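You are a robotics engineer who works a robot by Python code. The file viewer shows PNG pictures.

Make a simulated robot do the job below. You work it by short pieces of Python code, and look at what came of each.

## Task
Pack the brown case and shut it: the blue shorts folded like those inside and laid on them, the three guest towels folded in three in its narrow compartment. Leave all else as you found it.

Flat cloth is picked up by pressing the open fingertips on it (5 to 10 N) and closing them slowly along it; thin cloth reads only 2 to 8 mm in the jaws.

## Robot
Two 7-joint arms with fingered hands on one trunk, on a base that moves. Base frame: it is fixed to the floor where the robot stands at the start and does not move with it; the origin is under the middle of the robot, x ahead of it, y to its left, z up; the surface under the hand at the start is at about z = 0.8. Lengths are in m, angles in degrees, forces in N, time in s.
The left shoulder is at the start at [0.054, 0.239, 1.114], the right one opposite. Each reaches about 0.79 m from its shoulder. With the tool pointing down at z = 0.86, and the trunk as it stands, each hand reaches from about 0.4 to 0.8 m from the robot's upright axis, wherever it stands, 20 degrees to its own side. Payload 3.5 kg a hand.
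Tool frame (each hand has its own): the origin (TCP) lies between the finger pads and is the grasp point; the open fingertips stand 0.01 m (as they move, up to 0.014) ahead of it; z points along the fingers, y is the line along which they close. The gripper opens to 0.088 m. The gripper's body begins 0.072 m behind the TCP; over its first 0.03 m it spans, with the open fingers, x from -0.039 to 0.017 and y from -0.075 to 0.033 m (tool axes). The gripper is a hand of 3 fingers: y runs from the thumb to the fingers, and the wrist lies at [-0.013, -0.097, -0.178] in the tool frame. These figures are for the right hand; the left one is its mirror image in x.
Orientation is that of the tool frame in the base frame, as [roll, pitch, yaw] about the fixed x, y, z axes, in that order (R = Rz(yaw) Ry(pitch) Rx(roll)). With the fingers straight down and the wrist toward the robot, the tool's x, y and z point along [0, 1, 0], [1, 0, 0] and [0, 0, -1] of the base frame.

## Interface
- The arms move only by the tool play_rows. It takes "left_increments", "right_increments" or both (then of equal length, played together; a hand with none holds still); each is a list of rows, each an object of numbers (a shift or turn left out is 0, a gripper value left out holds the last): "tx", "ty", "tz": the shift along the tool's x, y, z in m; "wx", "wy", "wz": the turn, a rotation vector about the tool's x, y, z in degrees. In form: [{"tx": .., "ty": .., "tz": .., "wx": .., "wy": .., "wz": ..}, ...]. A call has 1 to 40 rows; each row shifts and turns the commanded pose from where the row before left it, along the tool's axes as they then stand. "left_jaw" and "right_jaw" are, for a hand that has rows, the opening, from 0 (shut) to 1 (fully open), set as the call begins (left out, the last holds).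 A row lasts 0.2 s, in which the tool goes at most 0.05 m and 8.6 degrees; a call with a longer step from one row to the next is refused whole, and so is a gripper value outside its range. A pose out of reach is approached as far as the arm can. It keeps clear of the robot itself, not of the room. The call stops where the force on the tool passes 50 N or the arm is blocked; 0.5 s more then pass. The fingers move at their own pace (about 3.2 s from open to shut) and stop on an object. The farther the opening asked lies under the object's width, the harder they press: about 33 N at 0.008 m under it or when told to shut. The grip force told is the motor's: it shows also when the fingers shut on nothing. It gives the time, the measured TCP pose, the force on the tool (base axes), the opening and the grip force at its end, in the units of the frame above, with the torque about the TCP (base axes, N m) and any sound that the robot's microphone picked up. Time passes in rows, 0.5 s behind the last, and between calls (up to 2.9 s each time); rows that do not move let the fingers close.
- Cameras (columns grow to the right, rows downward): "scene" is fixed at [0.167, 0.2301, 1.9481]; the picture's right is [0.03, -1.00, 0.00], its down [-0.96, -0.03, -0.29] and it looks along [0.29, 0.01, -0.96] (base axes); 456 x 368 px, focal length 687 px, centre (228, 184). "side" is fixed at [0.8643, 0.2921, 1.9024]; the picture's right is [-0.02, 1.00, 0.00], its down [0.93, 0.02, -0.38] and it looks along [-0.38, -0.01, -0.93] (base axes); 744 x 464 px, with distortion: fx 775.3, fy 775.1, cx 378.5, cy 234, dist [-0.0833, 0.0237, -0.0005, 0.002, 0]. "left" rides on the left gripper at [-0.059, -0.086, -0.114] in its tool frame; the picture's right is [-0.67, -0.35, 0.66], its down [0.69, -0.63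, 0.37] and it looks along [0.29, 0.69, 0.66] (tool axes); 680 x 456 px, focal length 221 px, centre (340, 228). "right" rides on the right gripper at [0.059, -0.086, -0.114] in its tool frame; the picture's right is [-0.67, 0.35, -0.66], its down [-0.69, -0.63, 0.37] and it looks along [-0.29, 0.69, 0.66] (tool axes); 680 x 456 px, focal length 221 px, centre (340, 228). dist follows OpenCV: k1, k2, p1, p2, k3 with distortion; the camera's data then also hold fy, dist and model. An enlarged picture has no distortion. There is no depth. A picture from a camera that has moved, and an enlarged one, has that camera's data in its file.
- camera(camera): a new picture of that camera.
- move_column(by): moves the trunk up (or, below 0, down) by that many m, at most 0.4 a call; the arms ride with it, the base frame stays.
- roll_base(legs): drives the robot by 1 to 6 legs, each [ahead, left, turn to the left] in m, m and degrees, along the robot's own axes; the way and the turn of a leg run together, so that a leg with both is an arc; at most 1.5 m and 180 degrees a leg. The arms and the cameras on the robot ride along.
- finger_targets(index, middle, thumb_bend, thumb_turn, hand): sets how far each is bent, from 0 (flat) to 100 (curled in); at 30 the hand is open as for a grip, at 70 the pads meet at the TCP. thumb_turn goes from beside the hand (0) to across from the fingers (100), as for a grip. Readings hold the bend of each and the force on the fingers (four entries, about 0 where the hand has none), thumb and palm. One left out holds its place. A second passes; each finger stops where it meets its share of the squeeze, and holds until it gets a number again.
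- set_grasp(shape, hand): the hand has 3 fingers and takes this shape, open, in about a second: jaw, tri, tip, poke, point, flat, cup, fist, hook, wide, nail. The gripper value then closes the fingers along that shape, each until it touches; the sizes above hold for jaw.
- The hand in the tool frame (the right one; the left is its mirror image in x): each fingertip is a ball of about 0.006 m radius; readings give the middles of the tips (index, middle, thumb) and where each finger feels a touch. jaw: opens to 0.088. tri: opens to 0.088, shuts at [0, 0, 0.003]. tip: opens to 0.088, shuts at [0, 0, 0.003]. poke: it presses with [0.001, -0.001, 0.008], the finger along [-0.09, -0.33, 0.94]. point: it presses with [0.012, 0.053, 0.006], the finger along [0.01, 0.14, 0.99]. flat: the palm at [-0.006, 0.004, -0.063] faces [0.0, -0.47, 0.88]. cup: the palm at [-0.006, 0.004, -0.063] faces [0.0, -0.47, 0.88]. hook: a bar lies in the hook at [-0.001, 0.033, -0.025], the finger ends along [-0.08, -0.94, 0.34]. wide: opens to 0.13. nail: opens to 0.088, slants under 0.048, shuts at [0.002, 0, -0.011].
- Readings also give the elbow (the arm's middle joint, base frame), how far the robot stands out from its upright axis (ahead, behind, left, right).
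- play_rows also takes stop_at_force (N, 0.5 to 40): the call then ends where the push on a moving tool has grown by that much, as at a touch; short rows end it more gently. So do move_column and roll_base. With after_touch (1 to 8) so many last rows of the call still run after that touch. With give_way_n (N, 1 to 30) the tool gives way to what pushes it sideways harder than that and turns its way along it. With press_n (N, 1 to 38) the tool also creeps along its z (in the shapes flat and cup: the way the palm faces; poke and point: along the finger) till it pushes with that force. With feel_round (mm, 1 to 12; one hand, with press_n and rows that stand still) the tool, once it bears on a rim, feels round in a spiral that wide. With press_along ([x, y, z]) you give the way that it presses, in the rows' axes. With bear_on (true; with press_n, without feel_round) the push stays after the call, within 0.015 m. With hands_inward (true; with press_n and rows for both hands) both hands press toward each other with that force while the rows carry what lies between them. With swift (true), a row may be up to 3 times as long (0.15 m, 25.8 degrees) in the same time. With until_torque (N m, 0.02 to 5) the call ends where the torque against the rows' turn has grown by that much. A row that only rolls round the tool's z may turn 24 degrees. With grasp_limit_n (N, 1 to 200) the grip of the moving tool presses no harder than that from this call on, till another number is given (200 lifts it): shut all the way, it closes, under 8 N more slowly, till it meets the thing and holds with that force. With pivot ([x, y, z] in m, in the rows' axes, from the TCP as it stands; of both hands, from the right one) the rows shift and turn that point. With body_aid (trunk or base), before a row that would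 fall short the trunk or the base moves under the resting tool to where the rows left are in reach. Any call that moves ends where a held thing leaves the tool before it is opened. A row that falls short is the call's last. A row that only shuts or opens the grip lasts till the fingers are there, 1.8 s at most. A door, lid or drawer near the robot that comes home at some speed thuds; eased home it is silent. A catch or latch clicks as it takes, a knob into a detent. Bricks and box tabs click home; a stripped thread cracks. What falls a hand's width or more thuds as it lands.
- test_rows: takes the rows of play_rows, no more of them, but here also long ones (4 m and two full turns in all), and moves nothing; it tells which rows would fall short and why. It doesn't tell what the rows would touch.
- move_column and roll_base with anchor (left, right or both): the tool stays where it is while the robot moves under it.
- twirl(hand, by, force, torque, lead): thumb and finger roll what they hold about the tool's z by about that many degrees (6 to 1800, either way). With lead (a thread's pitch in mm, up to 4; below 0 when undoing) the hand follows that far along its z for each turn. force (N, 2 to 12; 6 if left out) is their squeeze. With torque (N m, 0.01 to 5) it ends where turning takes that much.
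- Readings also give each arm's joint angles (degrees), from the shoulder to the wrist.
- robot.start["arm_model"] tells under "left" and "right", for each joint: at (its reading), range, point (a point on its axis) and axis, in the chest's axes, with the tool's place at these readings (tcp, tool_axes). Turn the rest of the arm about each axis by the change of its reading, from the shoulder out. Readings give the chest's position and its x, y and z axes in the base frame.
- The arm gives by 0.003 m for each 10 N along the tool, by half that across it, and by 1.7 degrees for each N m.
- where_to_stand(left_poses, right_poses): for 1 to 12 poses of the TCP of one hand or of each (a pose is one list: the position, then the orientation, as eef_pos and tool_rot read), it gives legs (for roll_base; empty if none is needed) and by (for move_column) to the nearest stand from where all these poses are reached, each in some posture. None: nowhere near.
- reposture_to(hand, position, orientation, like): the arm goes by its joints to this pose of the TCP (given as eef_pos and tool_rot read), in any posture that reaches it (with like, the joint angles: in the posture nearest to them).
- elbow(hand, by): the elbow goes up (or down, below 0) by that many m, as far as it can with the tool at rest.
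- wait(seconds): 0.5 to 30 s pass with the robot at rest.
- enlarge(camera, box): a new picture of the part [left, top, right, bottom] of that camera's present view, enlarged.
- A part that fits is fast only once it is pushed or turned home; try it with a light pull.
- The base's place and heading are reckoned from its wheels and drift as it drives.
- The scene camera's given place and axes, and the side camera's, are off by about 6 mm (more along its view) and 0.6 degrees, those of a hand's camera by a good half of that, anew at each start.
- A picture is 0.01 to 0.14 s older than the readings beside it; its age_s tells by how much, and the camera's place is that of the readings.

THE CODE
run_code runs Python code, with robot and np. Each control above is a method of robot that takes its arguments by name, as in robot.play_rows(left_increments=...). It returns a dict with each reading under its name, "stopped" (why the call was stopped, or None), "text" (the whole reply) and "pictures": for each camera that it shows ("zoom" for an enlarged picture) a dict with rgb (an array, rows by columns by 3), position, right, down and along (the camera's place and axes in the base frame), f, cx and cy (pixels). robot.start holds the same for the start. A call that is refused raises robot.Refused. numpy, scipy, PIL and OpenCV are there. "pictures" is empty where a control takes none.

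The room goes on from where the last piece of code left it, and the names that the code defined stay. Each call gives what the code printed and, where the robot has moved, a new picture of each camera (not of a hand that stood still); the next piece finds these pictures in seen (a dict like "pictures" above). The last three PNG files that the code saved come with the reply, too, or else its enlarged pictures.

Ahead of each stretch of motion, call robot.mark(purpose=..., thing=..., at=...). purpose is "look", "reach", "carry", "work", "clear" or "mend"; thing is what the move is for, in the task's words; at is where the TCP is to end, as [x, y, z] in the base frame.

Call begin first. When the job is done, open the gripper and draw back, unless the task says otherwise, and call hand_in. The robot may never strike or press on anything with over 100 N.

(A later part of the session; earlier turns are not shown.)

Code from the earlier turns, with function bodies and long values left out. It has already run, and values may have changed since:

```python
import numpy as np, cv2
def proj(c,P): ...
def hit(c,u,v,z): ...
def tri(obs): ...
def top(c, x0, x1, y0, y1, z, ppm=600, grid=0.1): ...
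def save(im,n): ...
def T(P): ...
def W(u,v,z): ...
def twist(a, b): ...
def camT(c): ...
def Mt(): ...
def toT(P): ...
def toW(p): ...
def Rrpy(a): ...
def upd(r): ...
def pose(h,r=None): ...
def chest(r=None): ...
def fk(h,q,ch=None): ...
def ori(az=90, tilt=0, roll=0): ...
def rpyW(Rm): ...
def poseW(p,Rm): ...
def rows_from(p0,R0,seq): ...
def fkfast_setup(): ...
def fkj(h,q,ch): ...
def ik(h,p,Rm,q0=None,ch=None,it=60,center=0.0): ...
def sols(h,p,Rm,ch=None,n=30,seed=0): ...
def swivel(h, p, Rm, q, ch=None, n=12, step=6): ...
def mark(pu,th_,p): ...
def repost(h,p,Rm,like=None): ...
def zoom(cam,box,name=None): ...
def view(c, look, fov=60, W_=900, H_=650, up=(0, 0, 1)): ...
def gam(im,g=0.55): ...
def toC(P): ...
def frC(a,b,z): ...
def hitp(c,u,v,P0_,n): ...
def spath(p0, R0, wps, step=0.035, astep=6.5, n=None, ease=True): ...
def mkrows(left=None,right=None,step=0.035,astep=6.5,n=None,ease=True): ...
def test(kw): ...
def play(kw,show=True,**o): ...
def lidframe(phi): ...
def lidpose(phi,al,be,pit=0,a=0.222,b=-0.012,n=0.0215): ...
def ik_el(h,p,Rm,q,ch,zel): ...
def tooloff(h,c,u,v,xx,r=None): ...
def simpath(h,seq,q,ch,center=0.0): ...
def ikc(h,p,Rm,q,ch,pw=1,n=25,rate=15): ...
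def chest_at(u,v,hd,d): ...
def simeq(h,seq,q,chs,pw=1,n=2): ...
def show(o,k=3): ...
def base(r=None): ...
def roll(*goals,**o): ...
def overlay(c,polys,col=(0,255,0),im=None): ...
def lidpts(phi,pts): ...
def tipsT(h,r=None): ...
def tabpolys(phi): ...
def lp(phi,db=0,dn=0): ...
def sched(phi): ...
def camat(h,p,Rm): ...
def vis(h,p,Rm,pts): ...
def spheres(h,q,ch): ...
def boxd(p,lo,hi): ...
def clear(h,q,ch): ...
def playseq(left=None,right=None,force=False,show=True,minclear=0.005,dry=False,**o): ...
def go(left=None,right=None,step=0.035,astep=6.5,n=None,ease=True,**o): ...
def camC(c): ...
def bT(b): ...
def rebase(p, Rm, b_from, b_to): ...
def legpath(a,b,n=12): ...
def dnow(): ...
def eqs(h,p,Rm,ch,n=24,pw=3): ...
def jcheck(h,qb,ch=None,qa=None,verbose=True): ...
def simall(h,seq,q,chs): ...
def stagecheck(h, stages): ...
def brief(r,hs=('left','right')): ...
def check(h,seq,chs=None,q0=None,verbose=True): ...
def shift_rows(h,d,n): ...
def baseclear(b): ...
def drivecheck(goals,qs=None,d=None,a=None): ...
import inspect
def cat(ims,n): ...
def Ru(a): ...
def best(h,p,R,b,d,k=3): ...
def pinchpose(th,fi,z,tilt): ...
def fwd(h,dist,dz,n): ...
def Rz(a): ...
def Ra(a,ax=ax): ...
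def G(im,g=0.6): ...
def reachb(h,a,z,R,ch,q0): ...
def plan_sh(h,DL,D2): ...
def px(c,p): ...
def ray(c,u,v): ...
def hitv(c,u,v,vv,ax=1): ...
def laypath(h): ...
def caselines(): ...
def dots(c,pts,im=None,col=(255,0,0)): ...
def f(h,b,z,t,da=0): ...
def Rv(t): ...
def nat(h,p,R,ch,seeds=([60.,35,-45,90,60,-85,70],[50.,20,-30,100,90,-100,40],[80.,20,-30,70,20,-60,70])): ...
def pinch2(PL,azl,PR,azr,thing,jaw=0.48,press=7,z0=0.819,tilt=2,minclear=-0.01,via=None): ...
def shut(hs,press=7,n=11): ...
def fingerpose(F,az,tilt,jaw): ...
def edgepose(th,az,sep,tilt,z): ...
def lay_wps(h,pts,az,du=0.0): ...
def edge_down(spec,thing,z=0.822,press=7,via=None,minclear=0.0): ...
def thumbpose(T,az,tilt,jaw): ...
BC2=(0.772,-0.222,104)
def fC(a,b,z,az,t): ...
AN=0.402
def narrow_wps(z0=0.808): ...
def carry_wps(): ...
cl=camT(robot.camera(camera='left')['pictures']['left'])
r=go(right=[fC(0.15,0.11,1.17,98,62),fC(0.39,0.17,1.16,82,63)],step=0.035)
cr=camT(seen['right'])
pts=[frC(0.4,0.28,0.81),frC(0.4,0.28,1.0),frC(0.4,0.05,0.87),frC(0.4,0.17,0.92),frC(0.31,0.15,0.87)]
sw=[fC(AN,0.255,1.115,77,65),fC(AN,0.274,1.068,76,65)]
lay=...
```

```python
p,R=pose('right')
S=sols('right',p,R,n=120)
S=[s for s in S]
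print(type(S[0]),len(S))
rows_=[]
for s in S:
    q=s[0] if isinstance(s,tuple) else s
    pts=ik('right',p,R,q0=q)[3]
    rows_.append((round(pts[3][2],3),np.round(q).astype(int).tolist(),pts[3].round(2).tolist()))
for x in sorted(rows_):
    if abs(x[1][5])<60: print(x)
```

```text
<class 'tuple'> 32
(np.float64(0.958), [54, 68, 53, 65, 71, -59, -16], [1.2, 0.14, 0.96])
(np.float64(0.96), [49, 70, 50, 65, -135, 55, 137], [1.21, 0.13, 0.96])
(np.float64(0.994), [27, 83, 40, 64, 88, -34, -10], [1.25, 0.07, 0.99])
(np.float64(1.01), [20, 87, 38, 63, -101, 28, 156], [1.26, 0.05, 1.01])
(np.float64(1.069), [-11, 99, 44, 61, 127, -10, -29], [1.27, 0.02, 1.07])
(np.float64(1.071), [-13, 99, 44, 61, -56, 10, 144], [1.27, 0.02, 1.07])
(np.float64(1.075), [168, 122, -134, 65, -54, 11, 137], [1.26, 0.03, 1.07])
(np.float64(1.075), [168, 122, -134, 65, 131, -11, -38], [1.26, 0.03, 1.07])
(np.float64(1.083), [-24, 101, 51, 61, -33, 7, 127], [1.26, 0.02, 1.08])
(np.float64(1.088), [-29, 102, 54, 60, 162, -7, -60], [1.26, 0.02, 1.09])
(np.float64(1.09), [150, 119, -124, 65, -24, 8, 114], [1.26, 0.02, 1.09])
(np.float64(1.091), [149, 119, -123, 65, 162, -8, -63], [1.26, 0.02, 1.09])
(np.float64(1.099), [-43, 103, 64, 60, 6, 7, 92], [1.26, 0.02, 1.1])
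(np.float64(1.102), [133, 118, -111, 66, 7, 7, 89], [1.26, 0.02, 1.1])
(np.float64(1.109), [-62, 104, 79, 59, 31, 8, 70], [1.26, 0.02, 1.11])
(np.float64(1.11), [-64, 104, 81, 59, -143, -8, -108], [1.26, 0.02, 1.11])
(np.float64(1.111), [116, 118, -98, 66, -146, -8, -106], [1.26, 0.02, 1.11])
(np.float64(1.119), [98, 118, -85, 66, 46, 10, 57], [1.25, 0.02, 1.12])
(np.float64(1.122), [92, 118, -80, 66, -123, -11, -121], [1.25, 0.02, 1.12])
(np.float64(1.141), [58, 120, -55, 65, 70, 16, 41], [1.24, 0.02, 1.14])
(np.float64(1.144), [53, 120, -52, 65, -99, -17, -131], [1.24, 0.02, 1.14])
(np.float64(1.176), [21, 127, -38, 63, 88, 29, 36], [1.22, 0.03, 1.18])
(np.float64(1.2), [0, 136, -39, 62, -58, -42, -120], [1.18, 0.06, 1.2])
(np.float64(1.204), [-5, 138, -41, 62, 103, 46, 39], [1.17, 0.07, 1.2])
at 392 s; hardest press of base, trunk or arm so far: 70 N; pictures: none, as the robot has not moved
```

```python
p,R=pose('right')
for q0_ in ([92.,118,-80,66,52,11,53],[58.,120,-55,65,70,16,41]):
  q0_=ik('right',p,R,q0=np.array(q0_))[0]
  for k in (2,4,7):
    seq=spath(p,R,(sw+lay)[:k])
    o=check('right',seq,q0=q0_);print([ (x[0].tolist(),x[1].round(2).tolist()) for x in o[1][1:]])
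```

```text
CHECK right 5 (0.097, 'palm-lid', 4, 3) q [ 79.  89. -71.  32.  60.  19.  36.] elbz [1.03, 1.04, 1.06, 1.05] err [0.0, 0.0, 0.0, 0.0]
[([71.0, 87.0, -49.0, 31.0, 38.0, 16.0, 47.0], [1.21, 0.14, 1.04]), ([82.0, 90.0, -77.0, 32.0, 65.0, 21.0, 34.0], [1.21, 0.14, 1.06]), ([79.0, 89.0, -71.0, 32.0, 60.0, 19.0, 36.0], [1.21, 0.14, 1.05])]
CHECK right 8 (0.06, 'wrist-case', 7, 3) q [ 55. 101. -61.  53.  78.  22.  24.] elbz [1.01, 1.03, 1.07, 1.06] err [0.0, 0.0, 0.0, 0.0]
[([32.0, 94.0, -21.0, 52.0, 53.0, 13.0, 39.0], [1.25, 0.07, 1.03]), ([64.0, 102.0, -73.0, 53.0, 81.0, 24.0, 24.0], [1.24, 0.09, 1.07]), ([55.0, 101.0, -61.0, 53.0, 78.0, 22.0, 24.0], [1.24, 0.08, 1.06])]
CHECK right 17 (0.02, 'flange-case', 16, 3) q [ 10. 119. -48.  72.  18.  24.  99.] elbz [1.07, 1.06, 1.13, 1.13] err [0.0, 0.0, 0.0, 0.0]
[([-39.0, 96.0, 34.0, 69.0, -65.0, 32.0, 151.0], [1.28, -0.01, 1.06]), ([25.0, 118.0, -59.0, 73.0, 7.0, 23.0, 107.0], [1.24, 0.04, 1.13]), ([10.0, 119.0, -48.0, 72.0, 18.0, 24.0, 99.0], [1.24, 0.04, 1.13])]
CHECK right 5 (0.097, 'palm-lid', 4, 3) q [ 69.  87. -45.  31.  33.  15.  49.] elbz [1.03, 1.03, 1.04, 1.04] err [0.0, 0.0, 0.0, 0.0]
[([69.0, 87.0, -44.0, 31.0, 32.0, 15.0, 50.0], [1.21, 0.14, 1.03]), ([70.0, 87.0, -46.0, 31.0, 34.0, 15.0, 49.0], [1.21, 0.14, 1.04]), ([69.0, 87.0, -45.0, 31.0, 33.0, 15.0, 49.0], [1.21, 0.14, 1.04])]
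CHECK right 8 (0.06, 'wrist-case', 7, 3) q [ 31.  94. -20.  52.  51.  12.  40.] elbz [1.01, 1.02, 1.03, 1.03] err [0.0, 0.0, 0.0, 0.0]
[([31.0, 93.0, -18.0, 51.0, 47.0, 12.0, 43.0], [1.25, 0.07, 1.02]), ([32.0, 94.0, -21.0, 52.0, 52.0, 13.0, 39.0], [1.25, 0.07, 1.03]), ([31.0, 94.0, -20.0, 52.0, 51.0, 12.0, 40.0], [1.25, 0.07, 1.03])]
CHECK right 17 (0.02, 'flange-case', 16, 3) q [-61. 102.  45.  68. -41.  26. 140.] elbz [1.07, 1.06, 1.15, 1.09] err [0.0, 0.0, 0.0, 0.0]
[([-39.0, 96.0, 34.0, 69.0, -65.0, 32.0, 151.0], [1.28, -0.01, 1.06]), ([-34.0, 134.0, -33.0, 70.0, 64.0, 41.0, 69.0], [1.19, 0.1, 1.15]), ([-61.0, 102.0, 45.0, 68.0, -41.0, 26.0, 140.0], [1.27, 0.01, 1.09])]
at 392 s; hardest press of base, trunk or arm so far: 70 N; pictures: none, as the robot has not moved
```

```python
mark('look','narrow compartment',(0.70,0.2,1.08))
r=upd(robot.elbow(hand='right',by=0.045));brief(r)
r=go(left=[((0.70,0.2,1.08),ori(35,25))],astep=7)
zl=zoom('left',[330,110,470,230],'zl.png')
save(G(zl['rgb'],0.6),'zl.png')
```

```text
t 394.1 stopped: None | base [  0.774  -0.225 103.2  ]
  left [0.365 0.379 0.925] z [ 0.02  0.16 -0.99] y [0.21 0.96 0.16] F [0.9 2.1 0.6] gap 0.0286 grip 0.1 q [ 74.  64. -30.  88.  94. -79.  31.] elb [ 0.26 -0.    0.98]
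  right [1.371 0.486 1.159] z [ 0.12  0.88 -0.45] y [0.06 0.45 0.89] F [0.4 2.6 1.2] gap 0.0 grip 24.5 q [ 78. 119. -70.  66.  60.  13.  47.] elb [1.25 0.01 1.13]
CHECK left 14 (0.092, 'elbow-table', 0, 2) q [ 97.  54. -34. 125. 105. -75.  50.] elbz [1.08, 1.07, 1.04, 1.05] err [0.0, 0.0, 0.0, 0.0]
t 398.2 stopped: None | base [  0.774  -0.225 103.2  ]
  left [0.698 0.2   1.08 ] z [ 0.35  0.25 -0.91] y [0.74 0.52 0.42] F [ 1.9 -0.2  0.2] gap 0.0286 grip 0.0 q [ 96.  52. -31. 125. 106. -78.  51.] elb [0.32 0.07 1.04]
at 398 s; hardest press of base, trunk or arm so far: 70 N; pictures: scene, left, side, zl.png
```

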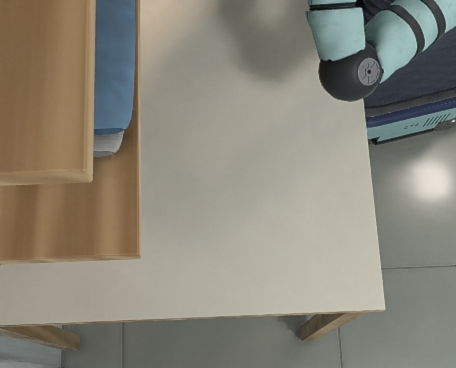

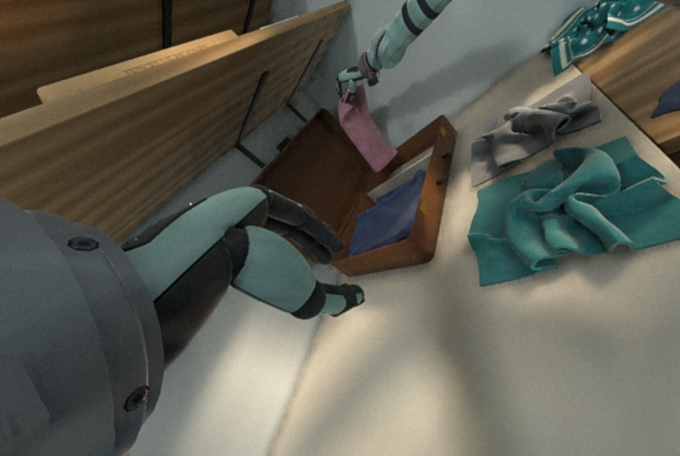

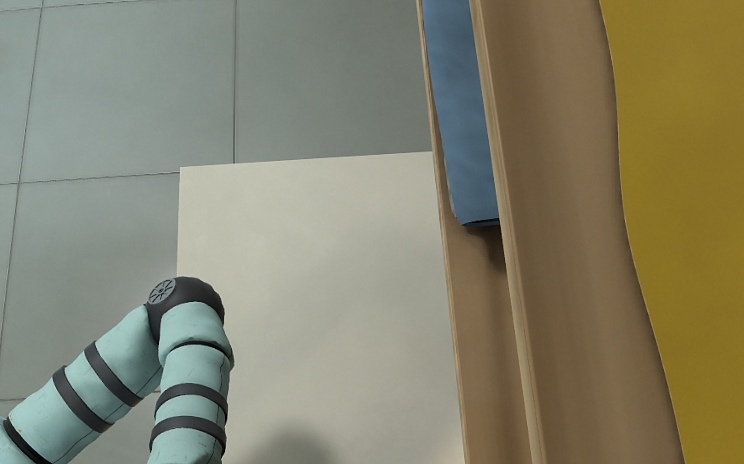

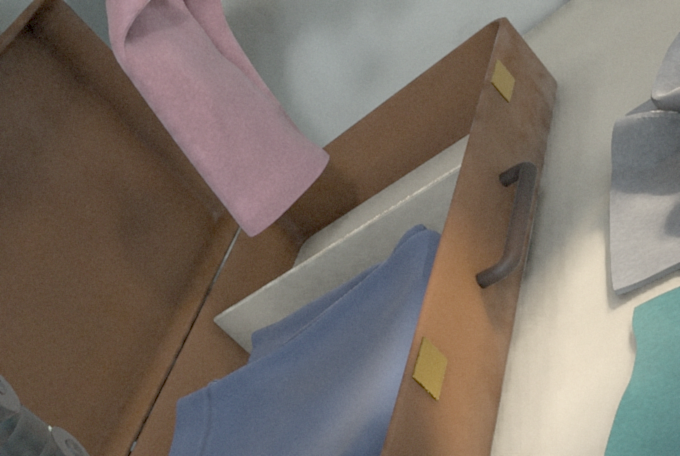

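```python
TL3=camT(seen['left'])
z2=zoom('left',[325,75,415,180],'z2.png')
cr=camT(robot.camera(camera='right')['pictures']['right'])
cat([dots(zl,caselines(),G(zl['rgb'],0.6),(0,255,0)),G(z2['rgb'],0.7)],'t.png')
for z in (0.90,0.915,0.93):
    print(z,[toC(hit(zl,*p,z)) for p in [(250,235),(328,158)]])
print('rim corner',toC(hit(zl,502,19,0.886)),'divider back',toC(hit(zl,214,319,0.875)),'divider front',toC(hit(zl,463,165,0.875)))
print('near-left rim corner',toC(hit(TL3,430,259,0.886)), toC(pose('right')[0]))
print(px(zl,pose('right')[0]),px(z2,pose('right')[0]))
```

```text
0.9 [array([0.383, 0.286, 0.9  ]), array([0.436, 0.192, 0.9  ])]
0.915 [array([0.34 , 0.252, 0.915]), array([0.389, 0.164, 0.915])]
0.93 [array([0.296, 0.218, 0.93 ]), array([0.342, 0.136, 0.93 ])]
rim corner [0.502 0.017 0.886] divider back [0.301 0.334 0.875] divider front [0.295 0.028 0.875]
near-left rim corner [-0.11  -0.045  0.886] [0.389 0.171 1.159]
[135.78  -32.619] [236.655 114.395]
at 398 s; hardest press of base, trunk or arm so far: 70 N; pictures: z2.png, t.png
```

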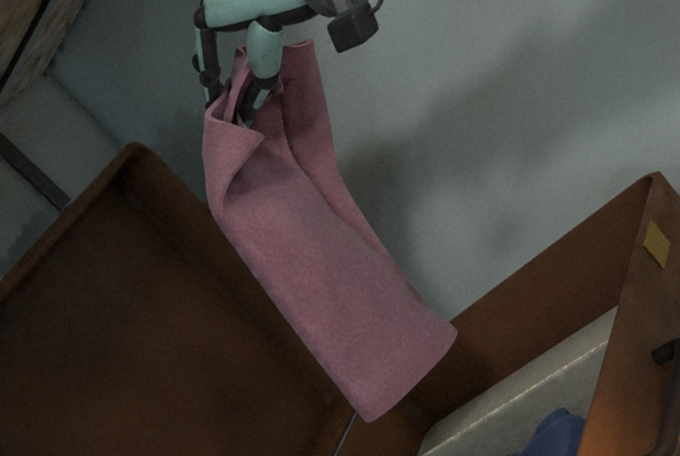

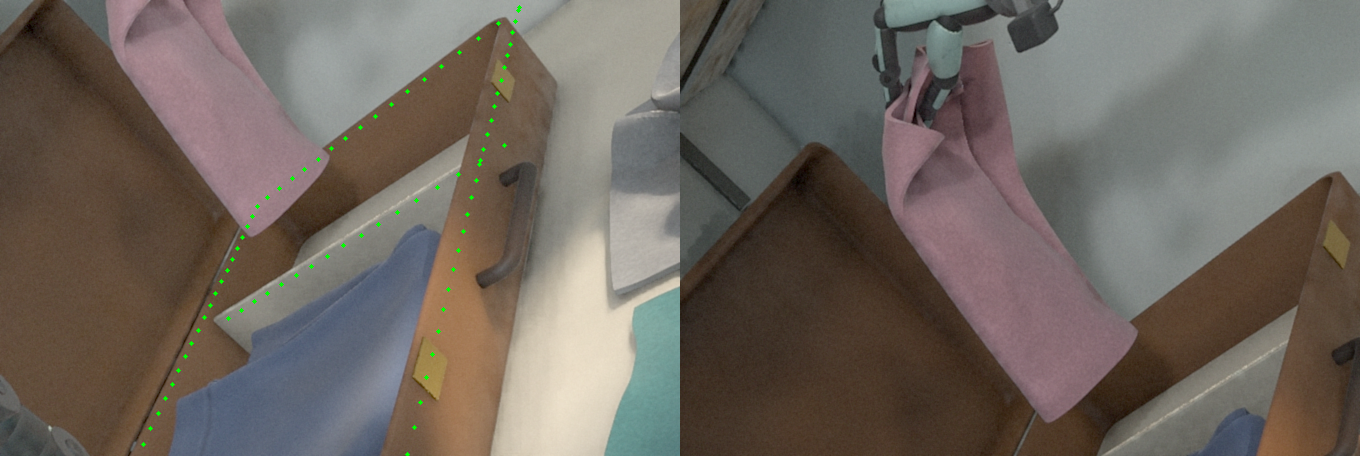

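```python
b0=base()
for d in (-0.08,-0.11,-0.13,-0.15):
    ch=chest_at(b0[0],b0[1],b0[2],d)
    print(d,end=' ');drivecheck([b0],d=d)
    for az,t in ((84,68),(78,68),(72,68),(72,80)):
        res_=[]
        for z in (1.11,1.05):
            q=np.array([70.,87,-50,40,40,15,45]);bb=None
            for b in np.arange(0.22,0.34,0.005):
                q2,e,ea,pts=ik('right',np.array(frC(0.41,b,z)),ori(az,t),q0=q,ch=ch)
                if e>0.002 or ea>0.5 or q2[3]<18: break
                q=q2;bb=round(float(b),3)
            res_.append(bb)
        print('   ',az,t,res_,q.round())
```

```text
-0.08 DRIVE {'left': (0.153, 'elbow-table', array([  0.77,  -0.22, 103.2 ])), 'right': (0.11, 'palm-shelf', array([  0.77,  -0.22, 103.2 ]))} column 0.02 legs 0.043
    84 68 [0.25, 0.255] [ 69.  85. -54.  20.  27.  37.  54.]
    78 68 [0.265, 0.27] [ 70.  83. -49.  23.  35.  27.  45.]
    72 68 [0.28, 0.285] [ 73.  79. -46.  20.  41.  20.  35.]
    72 80 [0.27, 0.27] [ 61.  76. -21.  24.  41.  32.  14.]
-0.11 DRIVE {'left': (0.103, 'elbow-table', array([  0.77,  -0.22, 103.2 ])), 'right': (0.141, 'upper-table', array([  0.77,  -0.22, 103.2 ]))} column 0.02 legs 0.043
    84 68 [0.25, 0.26] [ 73.  90. -53.  24.  22.  34.  60.]
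    78 68 [0.27, 0.28] [ 80.  86. -56.  21.  27.  26.  55.]
    72 68 [0.285, 0.29] [ 78.  85. -50.  26.  45.  16.  37.]
    72 80 [0.28, 0.285] [ 72.  78. -29.  19.  37.  31.  22.]
-0.13 DRIVE {'left': (0.069, 'elbow-table', array([  0.77,  -0.22, 103.2 ])), 'right': (0.115, 'upper-table', array([  0.77,  -0.22, 103.2 ]))} column 0.02 legs 0.043
    84 68 [0.25, 0.265] [ 80.  91. -54.  22.  13.  34.  67.]
    78 68 [0.27, 0.285] [ 87.  87. -60.  18.  20.  27.  63.]
    72 68 [0.285, 0.295] [ 86.  88. -59.  25.  42.  15.  44.]
    72 80 [0.285, 0.29] [ 75.  81. -31.  21.  38.  28.  24.]
-0.15 DRIVE {'left': (0.035, 'elbow-table', array([  0.77,  -0.22, 103.2 ])), 'right': (0.089, 'upper-table', array([  0.77,  -0.22, 103.2 ]))} column 0.02 legs 0.043
    84 68 [0.25, 0.265] [ 82.  94. -50.  24.   5.  33.  73.]
    78 68 [0.27, 0.285] [ 90.  91. -58.  22.  12.  24.  69.]
    72 68 [0.285, 0.3] [ 97.  88. -73.  21.  37.  17.  54.]
    72 80 [0.285, 0.295] [ 81.  84. -35.  21.  37.  26.  28.]
at 398 s; hardest press of base, trunk or arm so far: 70 N; pictures: none, as the robot has not moved
```

```python
w=[fC(0.393,0.225,1.145,79,64),fC(0.396,0.243,1.108,76,66),fC(0.40,0.279,1.095,72,68),fC(0.402,0.281,1.06,72,68)]
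mark('carry','pink guest towel',w[-1][0])
r=go(right=w,step=0.018)
z2=zoom('left',[325,105,425,215],'z2.png');save(G(z2['rgb'],0.6),'z2.png')
```

```text
CHECK right 11 (0.079, 'fore-case', 10, 1) q [ 68.  84. -43.  32.  66.  15.  14.] elbz [1.0, 1.01, 1.03, 1.03] err [0.0, 0.0, 0.0, 0.0]
t 401.0 stopped: None | base [  0.774  -0.225 103.2  ]
  right [1.391 0.596 1.059] z [ 0.29  0.88 -0.38] y [0.12 0.36 0.93] F [0.3 1.2 1.4] gap 0.0 grip 25.0 q [ 67.  83. -37.  31.  54.  14.  23.] elb [1.2  0.15 1.02]
at 401 s; hardest press of base, trunk or arm so far: 70 N; pictures: scene, right, side, z2.png
```

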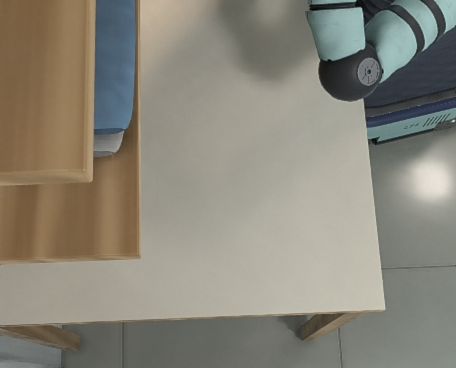

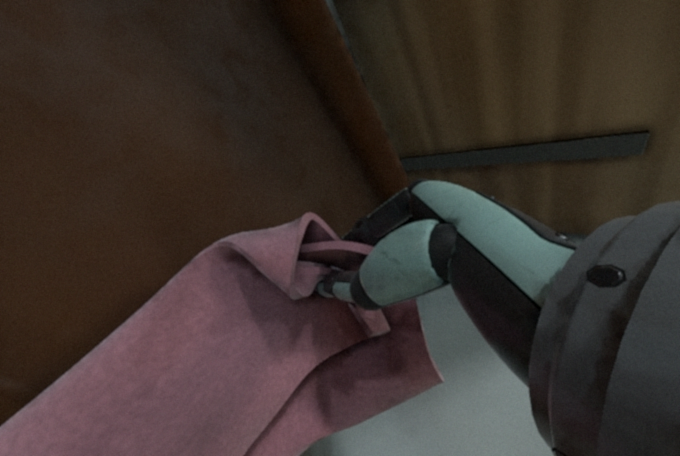

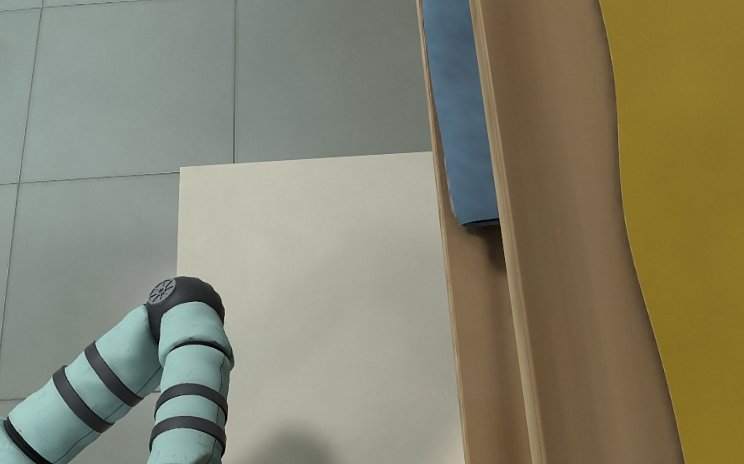

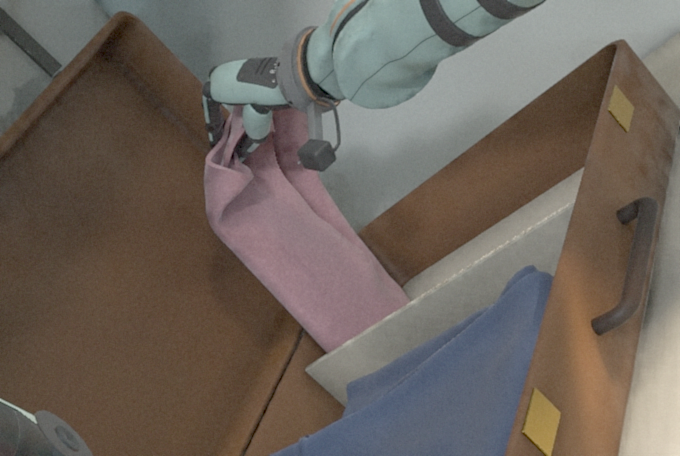

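```python
lay=[fC(0.402,0.276,1.042,73,67),fC(0.401,0.235,1.005,78,60),fC(0.40,0.175,0.945,83,47),fC(0.399,0.12,0.893,85,30)]
mark('carry','pink guest towel',frC(0.399,0.074,0.852))
r=go(right=lay,step=0.018,astep=4.5)
z2=zoom('left',[345,95,455,215],'z2.png');save(G(z2['rgb'],0.6),'z2.png')
```

```text
CHECK right 15 (0.036, 'flange-case', 14, 0) q [ -3. 120. -36.  70.  68.  29.  53.] elbz [1.08, 1.08, 1.14, 1.14] err [0.0, 0.0, 0.0, 0.0]
t 405.0 stopped: None | base [  0.774  -0.225 103.2  ]
  right [1.379 0.434 0.893] z [ 0.04  0.5  -0.87] y [0.07 0.86 0.5 ] F [-0.2  1.1  1.1] gap 0.0 grip 25.0 q [ -2. 120. -37.  70.  67.  29.  53.] elb [1.23 0.05 1.14]
at 405 s; hardest press of base, trunk or arm so far: 70 N; pictures: scene, right, side, z2.png
```

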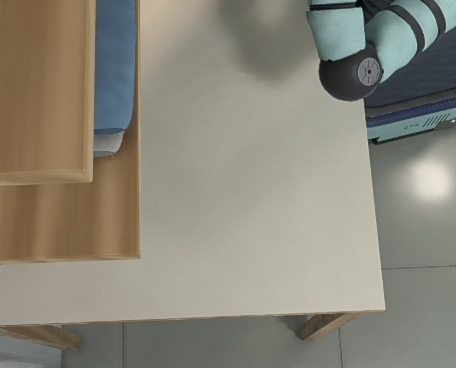

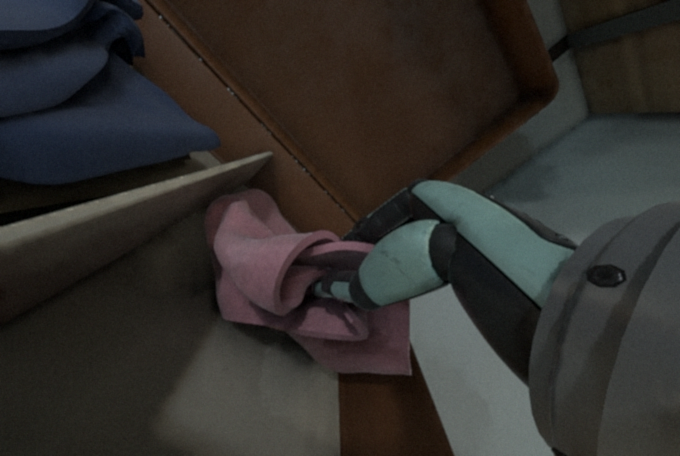

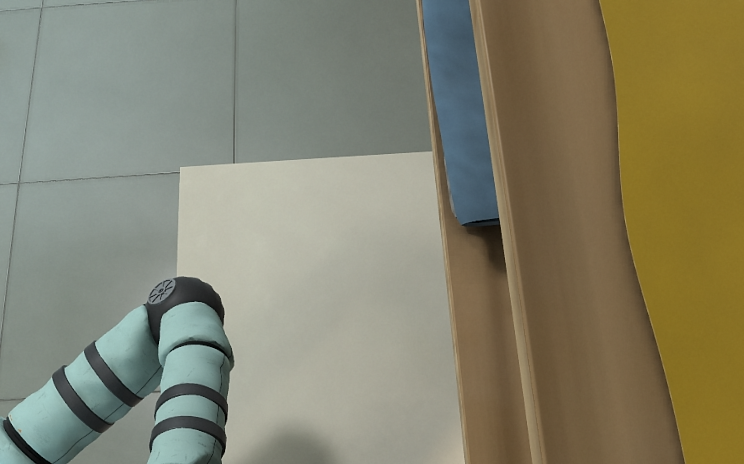

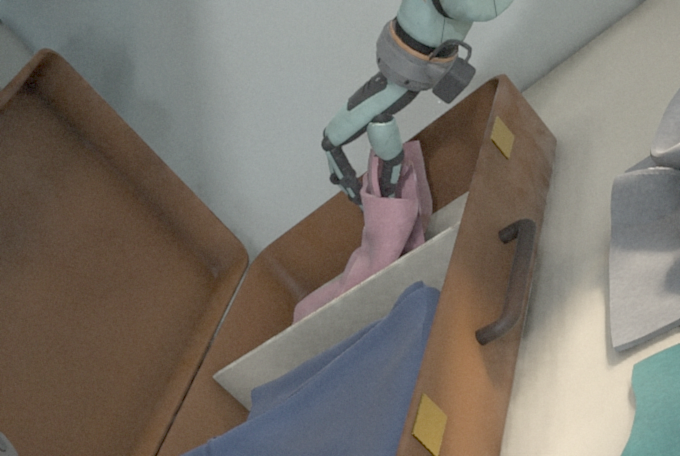

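```python
cr=camT(seen['right'])
zr=zoom('right',[150,130,480,456],'zr.png')
cat([dots(cr,caselines(),G(cr['rgb'],0.5),(0,255,0)),G(zr['rgb'],0.5)],'t.png')
print('divider top',[toC(hit(cr,*p,0.875)) for p in [(270,154),(150,186),(2,232)]])
print('right wall foot',[toC(hit(cr,*p,0.808)) for p in [(338,378),(341,452)]],'right rim',[toC(hit(cr,*p,0.886)) for p in [(413,345),(454,452)]])
print('divider foot',[toC(hit(cr,*p,0.808)) for p in [(2,325),(130,255)]])
```

```text
divider top [array([0.301, 0.307, 0.875]), array([0.298, 0.094, 0.875]), array([0.299, 0.044, 0.875])]
right wall foot [array([0.5  , 0.132, 0.808]), array([0.5  , 0.077, 0.808])] right rim [array([0.515, 0.131, 0.886]), array([0.512, 0.057, 0.886])]
divider foot [array([0.301, 0.062, 0.808]), array([0.303, 0.12 , 0.808])]
at 406 s; hardest press of base, trunk or arm so far: 70 N; pictures: zr.png, t.png
```

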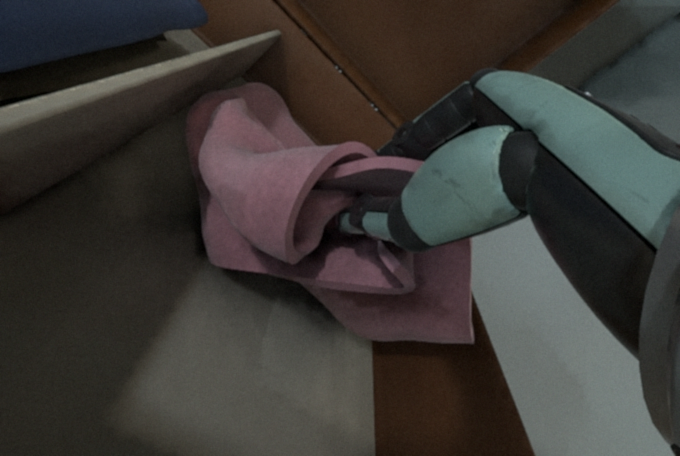

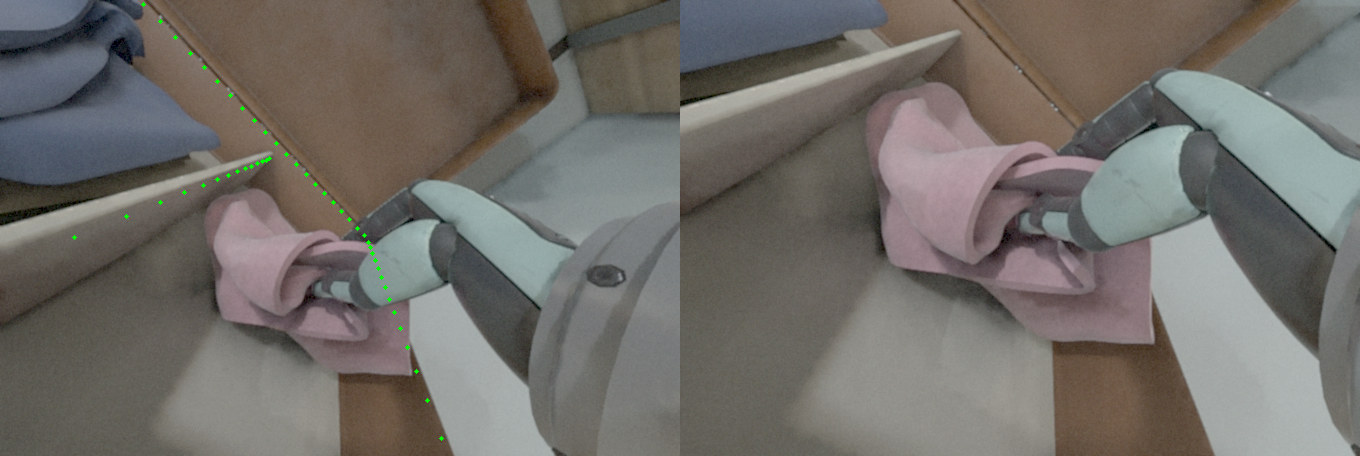

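```python
r=go(right=[fC(0.397,0.085,0.875,86,18),fC(0.396,0.062,0.868,87,9),fC(0.396,0.068,0.847,87,3)],step=0.014,astep=4.5,minclear=-0.005)
mark('clear','pink guest towel',frC(0.39,0.06,0.95))
r=play({'right_increments':[dict(tx=0.0)]*2},right_jaw=0.3)
r=go(right=[fC(0.396,0.064,0.875,87,3),fC(0.39,0.055,0.94,87,8)],step=0.022)
zr=zoom('right',[100,120,480,456],'zr.png');save(G(zr['rgb'],0.5),'zr.png')
```

```text
CHECK right 8 (0.036, 'flange-case', 7, 0) q [-30. 130. -25.  63.  28.  40.  96.] elbz [1.13, 1.13, 1.15, 1.15] err [0.0, 0.0, 0.0, 0.0]
t 408.2 stopped: None | base [  0.774  -0.225 103.2  ]
  right [1.373 0.383 0.847] z [ 0.    0.05 -1.  ] y [0.05 1.   0.05] F [ 0.1 -2.   0.7] gap 0.0 grip 24.8 q [-34. 133. -28.  62.  36.  44.  90.] elb [1.19 0.1  1.15]
t 409.5 stopped: None | base [  0.774  -0.225 103.2  ]
  right [1.373 0.383 0.847] z [ 0.    0.05 -1.  ] y [0.05 1.   0.05] F [ 0.1 -1.7  0.1] gap 0.0288 grip 0.0 q [-34. 133. -28.  62.  36.  44.  90.] elb [1.19 0.1  1.15]
CHECK right 5 (0.05, 'flange-case', 0, 0) q [ -5. 139. -50.  71.  32.  46.  92.] elbz [1.19, 1.2, 1.2, 1.2] err [0.0, 0.0, 0.0, 0.0]
t 411.7 stopped: None | base [  0.774  -0.225 103.2  ]
  right [1.367 0.371 0.939] z [ 0.01  0.14 -0.99] y [0.06 0.99 0.14] F [-0.4  0.8 -0.2] gap 0.0283 grip 0.1 q [ -8. 140. -51.  70.  36.  48.  89.] elb [1.17 0.07 1.2 ]
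at 412 s; hardest press of base, trunk or arm so far: 70 N; pictures: scene, right, side, zr.png
```

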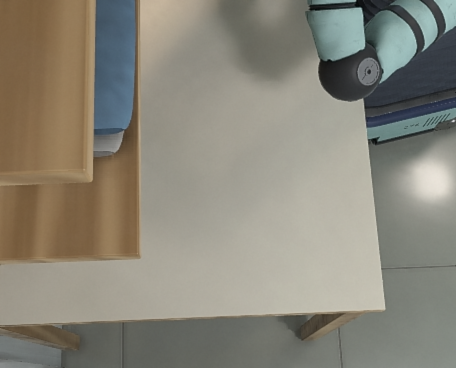

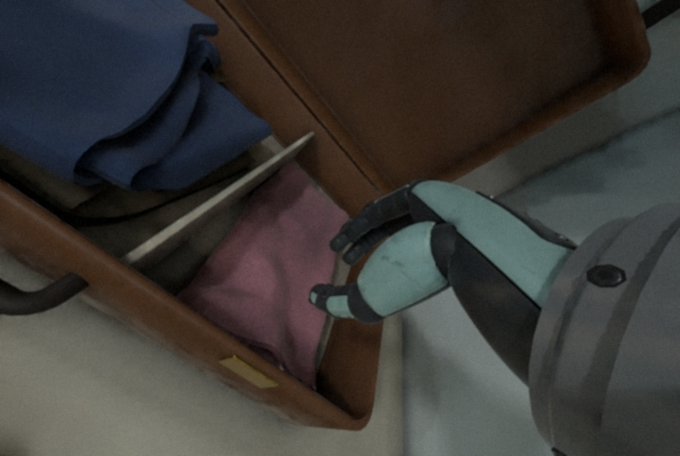

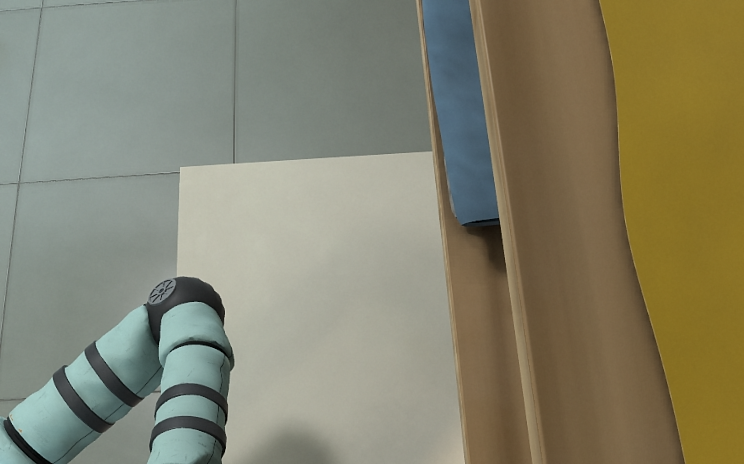

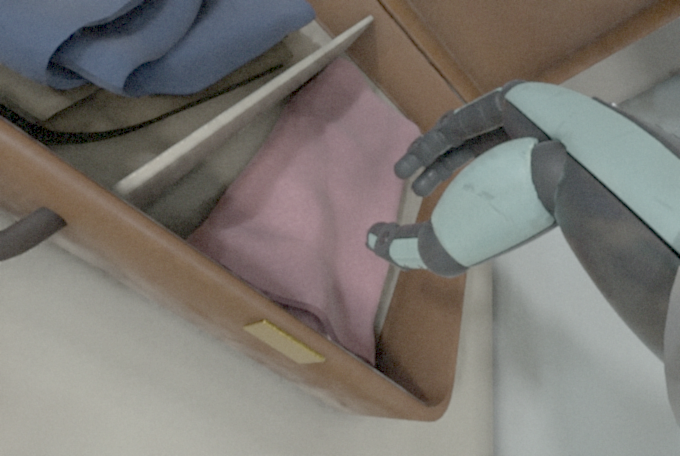

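```python
PK=zr
zt=zoom('left',[460,60,680,290],'zt.png');ZT1=zt
cat([G(top(PK,1.22,1.52,0.3,0.68,0.82,ppm=1500,grid=0.05),0.5),G(top(zt,0.82,1.40,-0.05,0.33,0.805,ppm=1500,grid=0.05),0.7)],'t.png')
```

```text
at 412 s; hardest press of base, trunk or arm so far: 70 N; pictures: zt.png, t.png
```

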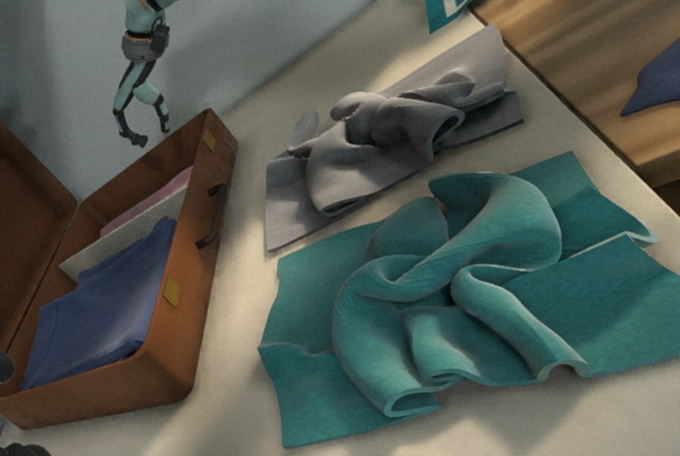

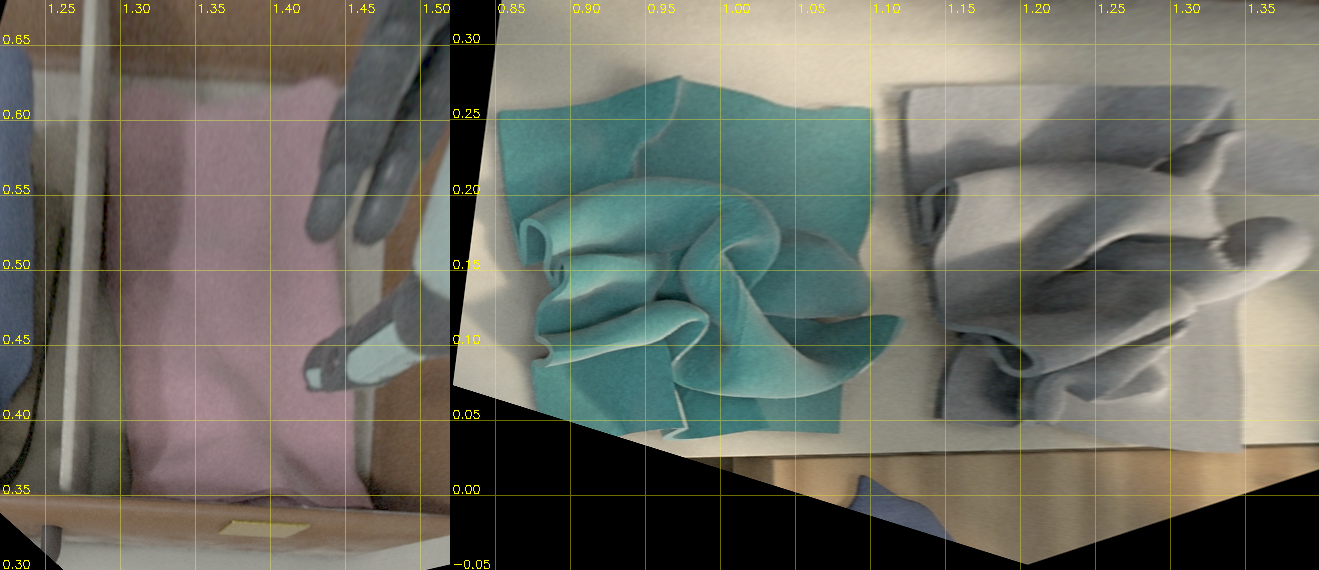

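```python
BT=(0.77,-0.33,88)
print(drivecheck([BT]))
ch=chest_at(*BT,-0.08)
for h,p_,az in (('left',(0.875,0.24,0.812),68),('right',(1.08,0.24,0.812),115),('left',(0.86,0.2,0.94),68),('right',(1.10,0.2,0.94),115)):
    x=nat(h,p_,ori(az,-4),ch);print(h,p_,None if x is None else (x[1].round(),round(x[2],3),round(x[3])),ik(h,np.array(p_),ori(az,-4),q0=x[1],ch=ch)[3][3])
stagecheck('left',[('roll',BT),('rows',[((0.86,0.2,0.94),ori(68,0))]),('rows',[((0.875,0.24,0.812),ori(68,-4))])])
stagecheck('right',[('ride',BT),('rows',[((1.10,0.2,0.94),ori(115,0))]),('rows',[((1.08,0.24,0.812),ori(115,-4))])])
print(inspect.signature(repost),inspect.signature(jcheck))
```

```text
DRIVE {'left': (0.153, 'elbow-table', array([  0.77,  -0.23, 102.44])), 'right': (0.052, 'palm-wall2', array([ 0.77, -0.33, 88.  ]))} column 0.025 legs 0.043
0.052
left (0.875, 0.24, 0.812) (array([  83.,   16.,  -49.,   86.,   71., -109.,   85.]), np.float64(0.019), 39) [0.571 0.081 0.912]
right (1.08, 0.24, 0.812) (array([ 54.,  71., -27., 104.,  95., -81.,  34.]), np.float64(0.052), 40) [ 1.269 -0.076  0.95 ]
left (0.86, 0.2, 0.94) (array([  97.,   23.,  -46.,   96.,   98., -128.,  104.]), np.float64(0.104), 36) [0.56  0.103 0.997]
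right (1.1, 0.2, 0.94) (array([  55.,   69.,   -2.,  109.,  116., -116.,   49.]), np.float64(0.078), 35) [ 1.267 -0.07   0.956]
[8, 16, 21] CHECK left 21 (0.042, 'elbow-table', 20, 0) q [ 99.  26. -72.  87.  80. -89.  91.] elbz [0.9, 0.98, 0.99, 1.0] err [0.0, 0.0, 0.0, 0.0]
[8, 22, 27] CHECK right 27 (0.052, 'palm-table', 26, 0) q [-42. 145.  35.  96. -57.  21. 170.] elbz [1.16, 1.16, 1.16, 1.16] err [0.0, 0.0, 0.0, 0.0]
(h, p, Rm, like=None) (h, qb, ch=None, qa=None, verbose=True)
at 412 s; hardest press of base, trunk or arm so far: 70 N; pictures: none, as the robot has not moved
```

```python
mark('reach','teal guest towel',(1.10,0.19,0.98))
r=roll(BT,anchor='left')
PT=np.array([1.11,0.19,0.98]);RT=ori(115,0)
q=ik('right',PT,RT,q0=np.array([60.,72,-30,112,100,-90,45]))[0];print(q.round())
print(jcheck('right',q))
qa=np.array(r['right_joint angles'])
for s in np.linspace(0,1,9):
    o=fkj('right',qa+(q-qa)*s) if len(inspect.signature(fkj).parameters)<3 else fkj('right',qa+(q-qa)*s,chest())
    print(round(s,2),[np.round(x,2).tolist() for x in o[:1]] if isinstance(o,tuple) else np.round(o,2))
```

```text
t 414.9 stopped: None | base [ 0.766 -0.332 87.7  ]
  left [0.698 0.199 1.08 ] z [ 0.35  0.24 -0.91] y [0.74 0.52 0.42] F [ 0.5  0.4 -0.7] gap 0.0286 grip 0.1 q [ 85.  65. -23. 116. 108. -79.  41.] elb [0.34 0.03 1.03]
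  right [1.498 0.088 0.94 ] z [ 0.04  0.14 -0.99] y [0.31 0.94 0.14] F [-0.7 -0.3 -0.5] gap 0.0283 grip 0.0 q [ -8. 140. -50.  70.  36.  48.  89.] elb [ 1.23 -0.15  1.2 ]
[ 59.  91. -15. 109. 121. -89.  37.]
    [1.5   0.085 0.941] [ 0.04  0.14 -0.99] elb [ 1.231 -0.15   1.204] wr [ 1.474 -0.034  1.103] 0.051 palm-wall2
    [1.5   0.131 0.922] [ 0.12  0.32 -0.94] elb [ 1.256 -0.177  1.185] wr [ 1.455 -0.015  1.055] 0.06 palm-wall2
    [1.471 0.172 0.902] [ 0.13  0.37 -0.92] elb [ 1.277 -0.193  1.157] wr [1.415 0.023 1.027] 0.092 palm-wall2
    [1.404 0.209 0.888] [ 0.05  0.31 -0.95] elb [ 1.292 -0.194  1.125] wr [1.36  0.067 1.026] 0.114 palm-table
    [1.304 0.231 0.895] [-0.07  0.2  -0.98] elb [ 1.302 -0.182  1.093] wr [1.294 0.102 1.052] 0.127 palm-table
    [1.197 0.225 0.929] [-0.11  0.06 -0.99] elb [ 1.303 -0.157  1.066] wr [1.226 0.118 1.099] 0.165 palm-table
    [1.11 0.19 0.98] [ 0.  0. -1.] elb [ 1.296 -0.122  1.048] wr [1.162 0.108 1.158] 0.167 upper-side
(np.float64(0.051212761366907375), 'palm-wall2')
0.0 [[1.5, 0.09, 0.94]]
0.12 [[1.5, 0.12, 0.93]]
0.25 [[1.49, 0.15, 0.91]]
0.38 [[1.46, 0.18, 0.9]]
0.5 [[1.4, 0.21, 0.89]]
0.62 [[1.33, 0.23, 0.89]]
0.75 [[1.25, 0.23, 0.91]]
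0.88 [[1.17, 0.22, 0.94]]
1.0 [[1.11, 0.19, 0.98]]
at 415 s; hardest press of base, trunk or arm so far: 70 N; pictures: scene, right, side
```

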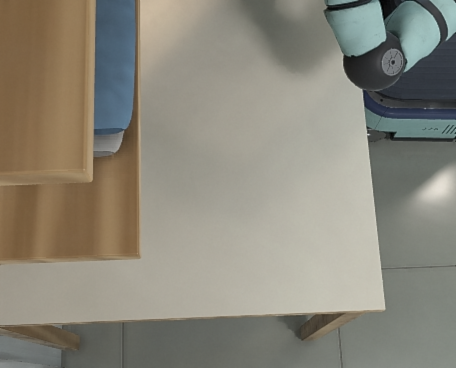

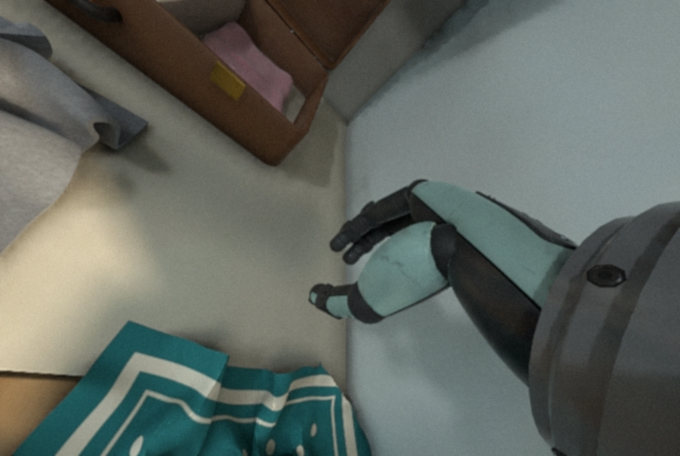

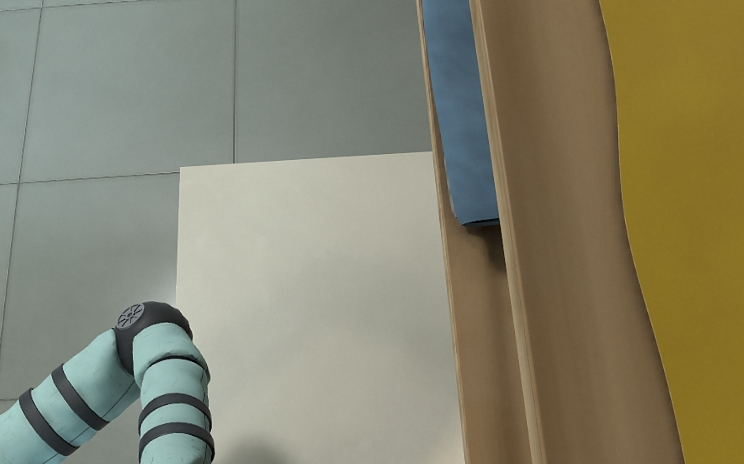

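```python
PT=np.array([1.11,0.18,1.0])
q=ik('right',PT,RT,q0=np.array([62.,78,-28,112,105,-90,45]))[0]
r=repost('right',PT,RT,like=[float(x) for x in q])
r=go(left=[((0.85,0.2,0.93),ori(68,-2))],right=[((1.10,0.2,0.93),ori(112,-2))],left_jaw=0.62,right_jaw=0.62)
```

```text
CHECK left 8 (0.137, 'elbow-table', 0, 2) q [ 110.   35.  -67.  101.   97. -102.  101.] elbz [1.07, 1.09, 1.06, 1.07] err [0.0, 0.0, 0.0, 0.0]
CHECK right 8 (0.156, 'elbow-side', 7, 2) q [ 60.  89. -23. 112. 113. -84.  41.] elbz [1.04, 1.05, 1.03, 1.04] err [0.0, 0.0, 0.0, 0.0]
t 420.6 stopped: None | base [ 0.766 -0.332 87.7  ]
  left [0.851 0.2   0.93 ] z [-0.01 -0.03 -1.  ] y [ 0.37  0.93 -0.03] F [0.  0.  1.6] gap 0.055 grip 0.0 q [ 109.   35.  -65.  101.   97. -104.  102.] elb [0.52 0.1  1.07]
  right [1.1  0.2  0.93] z [ 0.01 -0.04 -1.  ] y [-0.37  0.93 -0.04] F [0.3 0.4 1.9] gap 0.0527 grip 0.0 q [ 58.  89. -21. 112. 113. -85.  41.] elb [ 1.29 -0.12  1.04]
at 421 s; hardest press of base, trunk or arm so far: 70 N; pictures: scene, right, left, side
```

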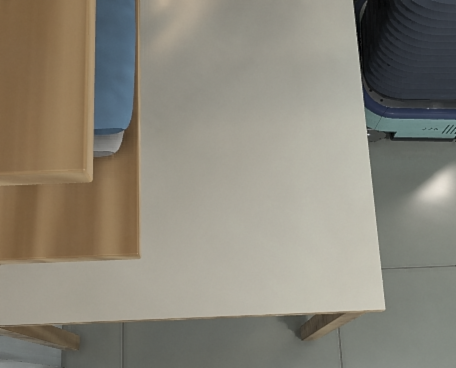

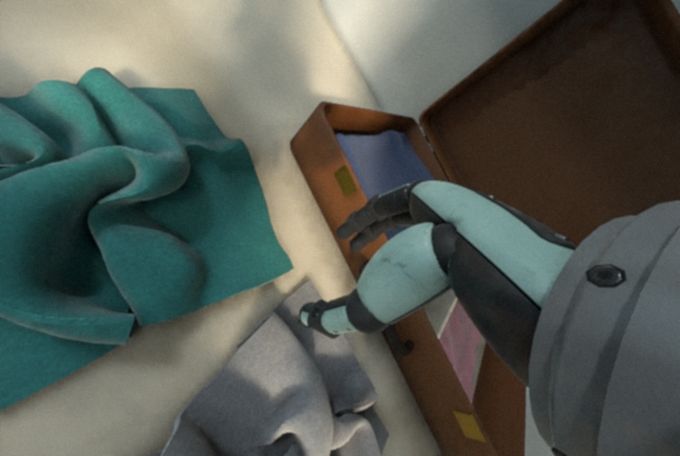

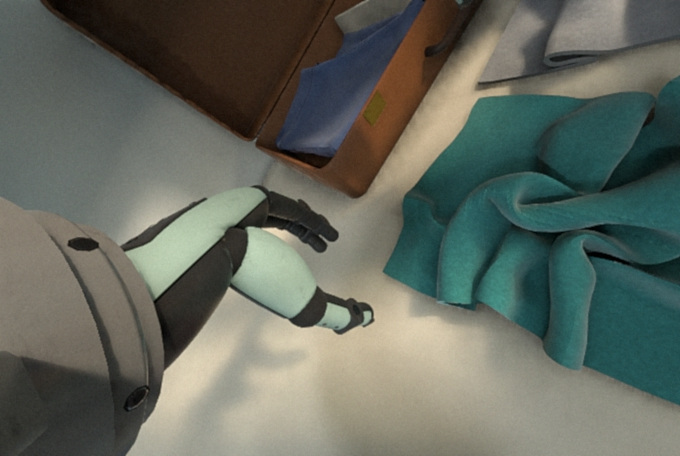

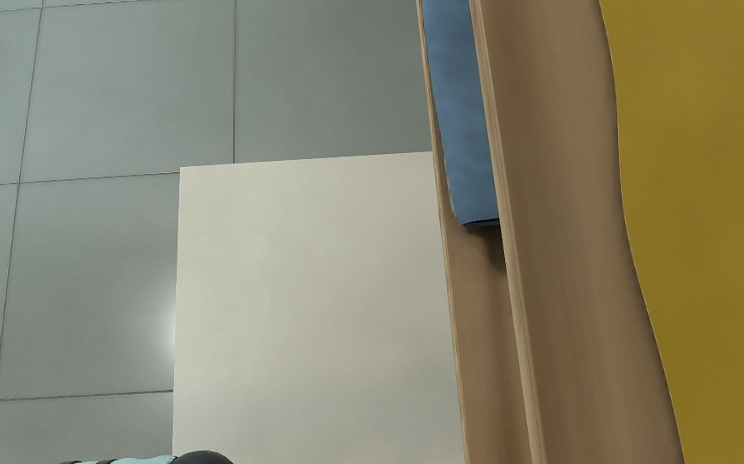

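```python
TL4=camT(seen['left']);TR4=camT(seen['right'])
cat([G(top(c,0.81,1.17,0.12,0.34,0.804,ppm=1900,grid=0.05),0.7) for c in (TL4,TR4)],'t.png')
```

```text
at 421 s; hardest press of base, trunk or arm so far: 70 N; pictures: t.png
```

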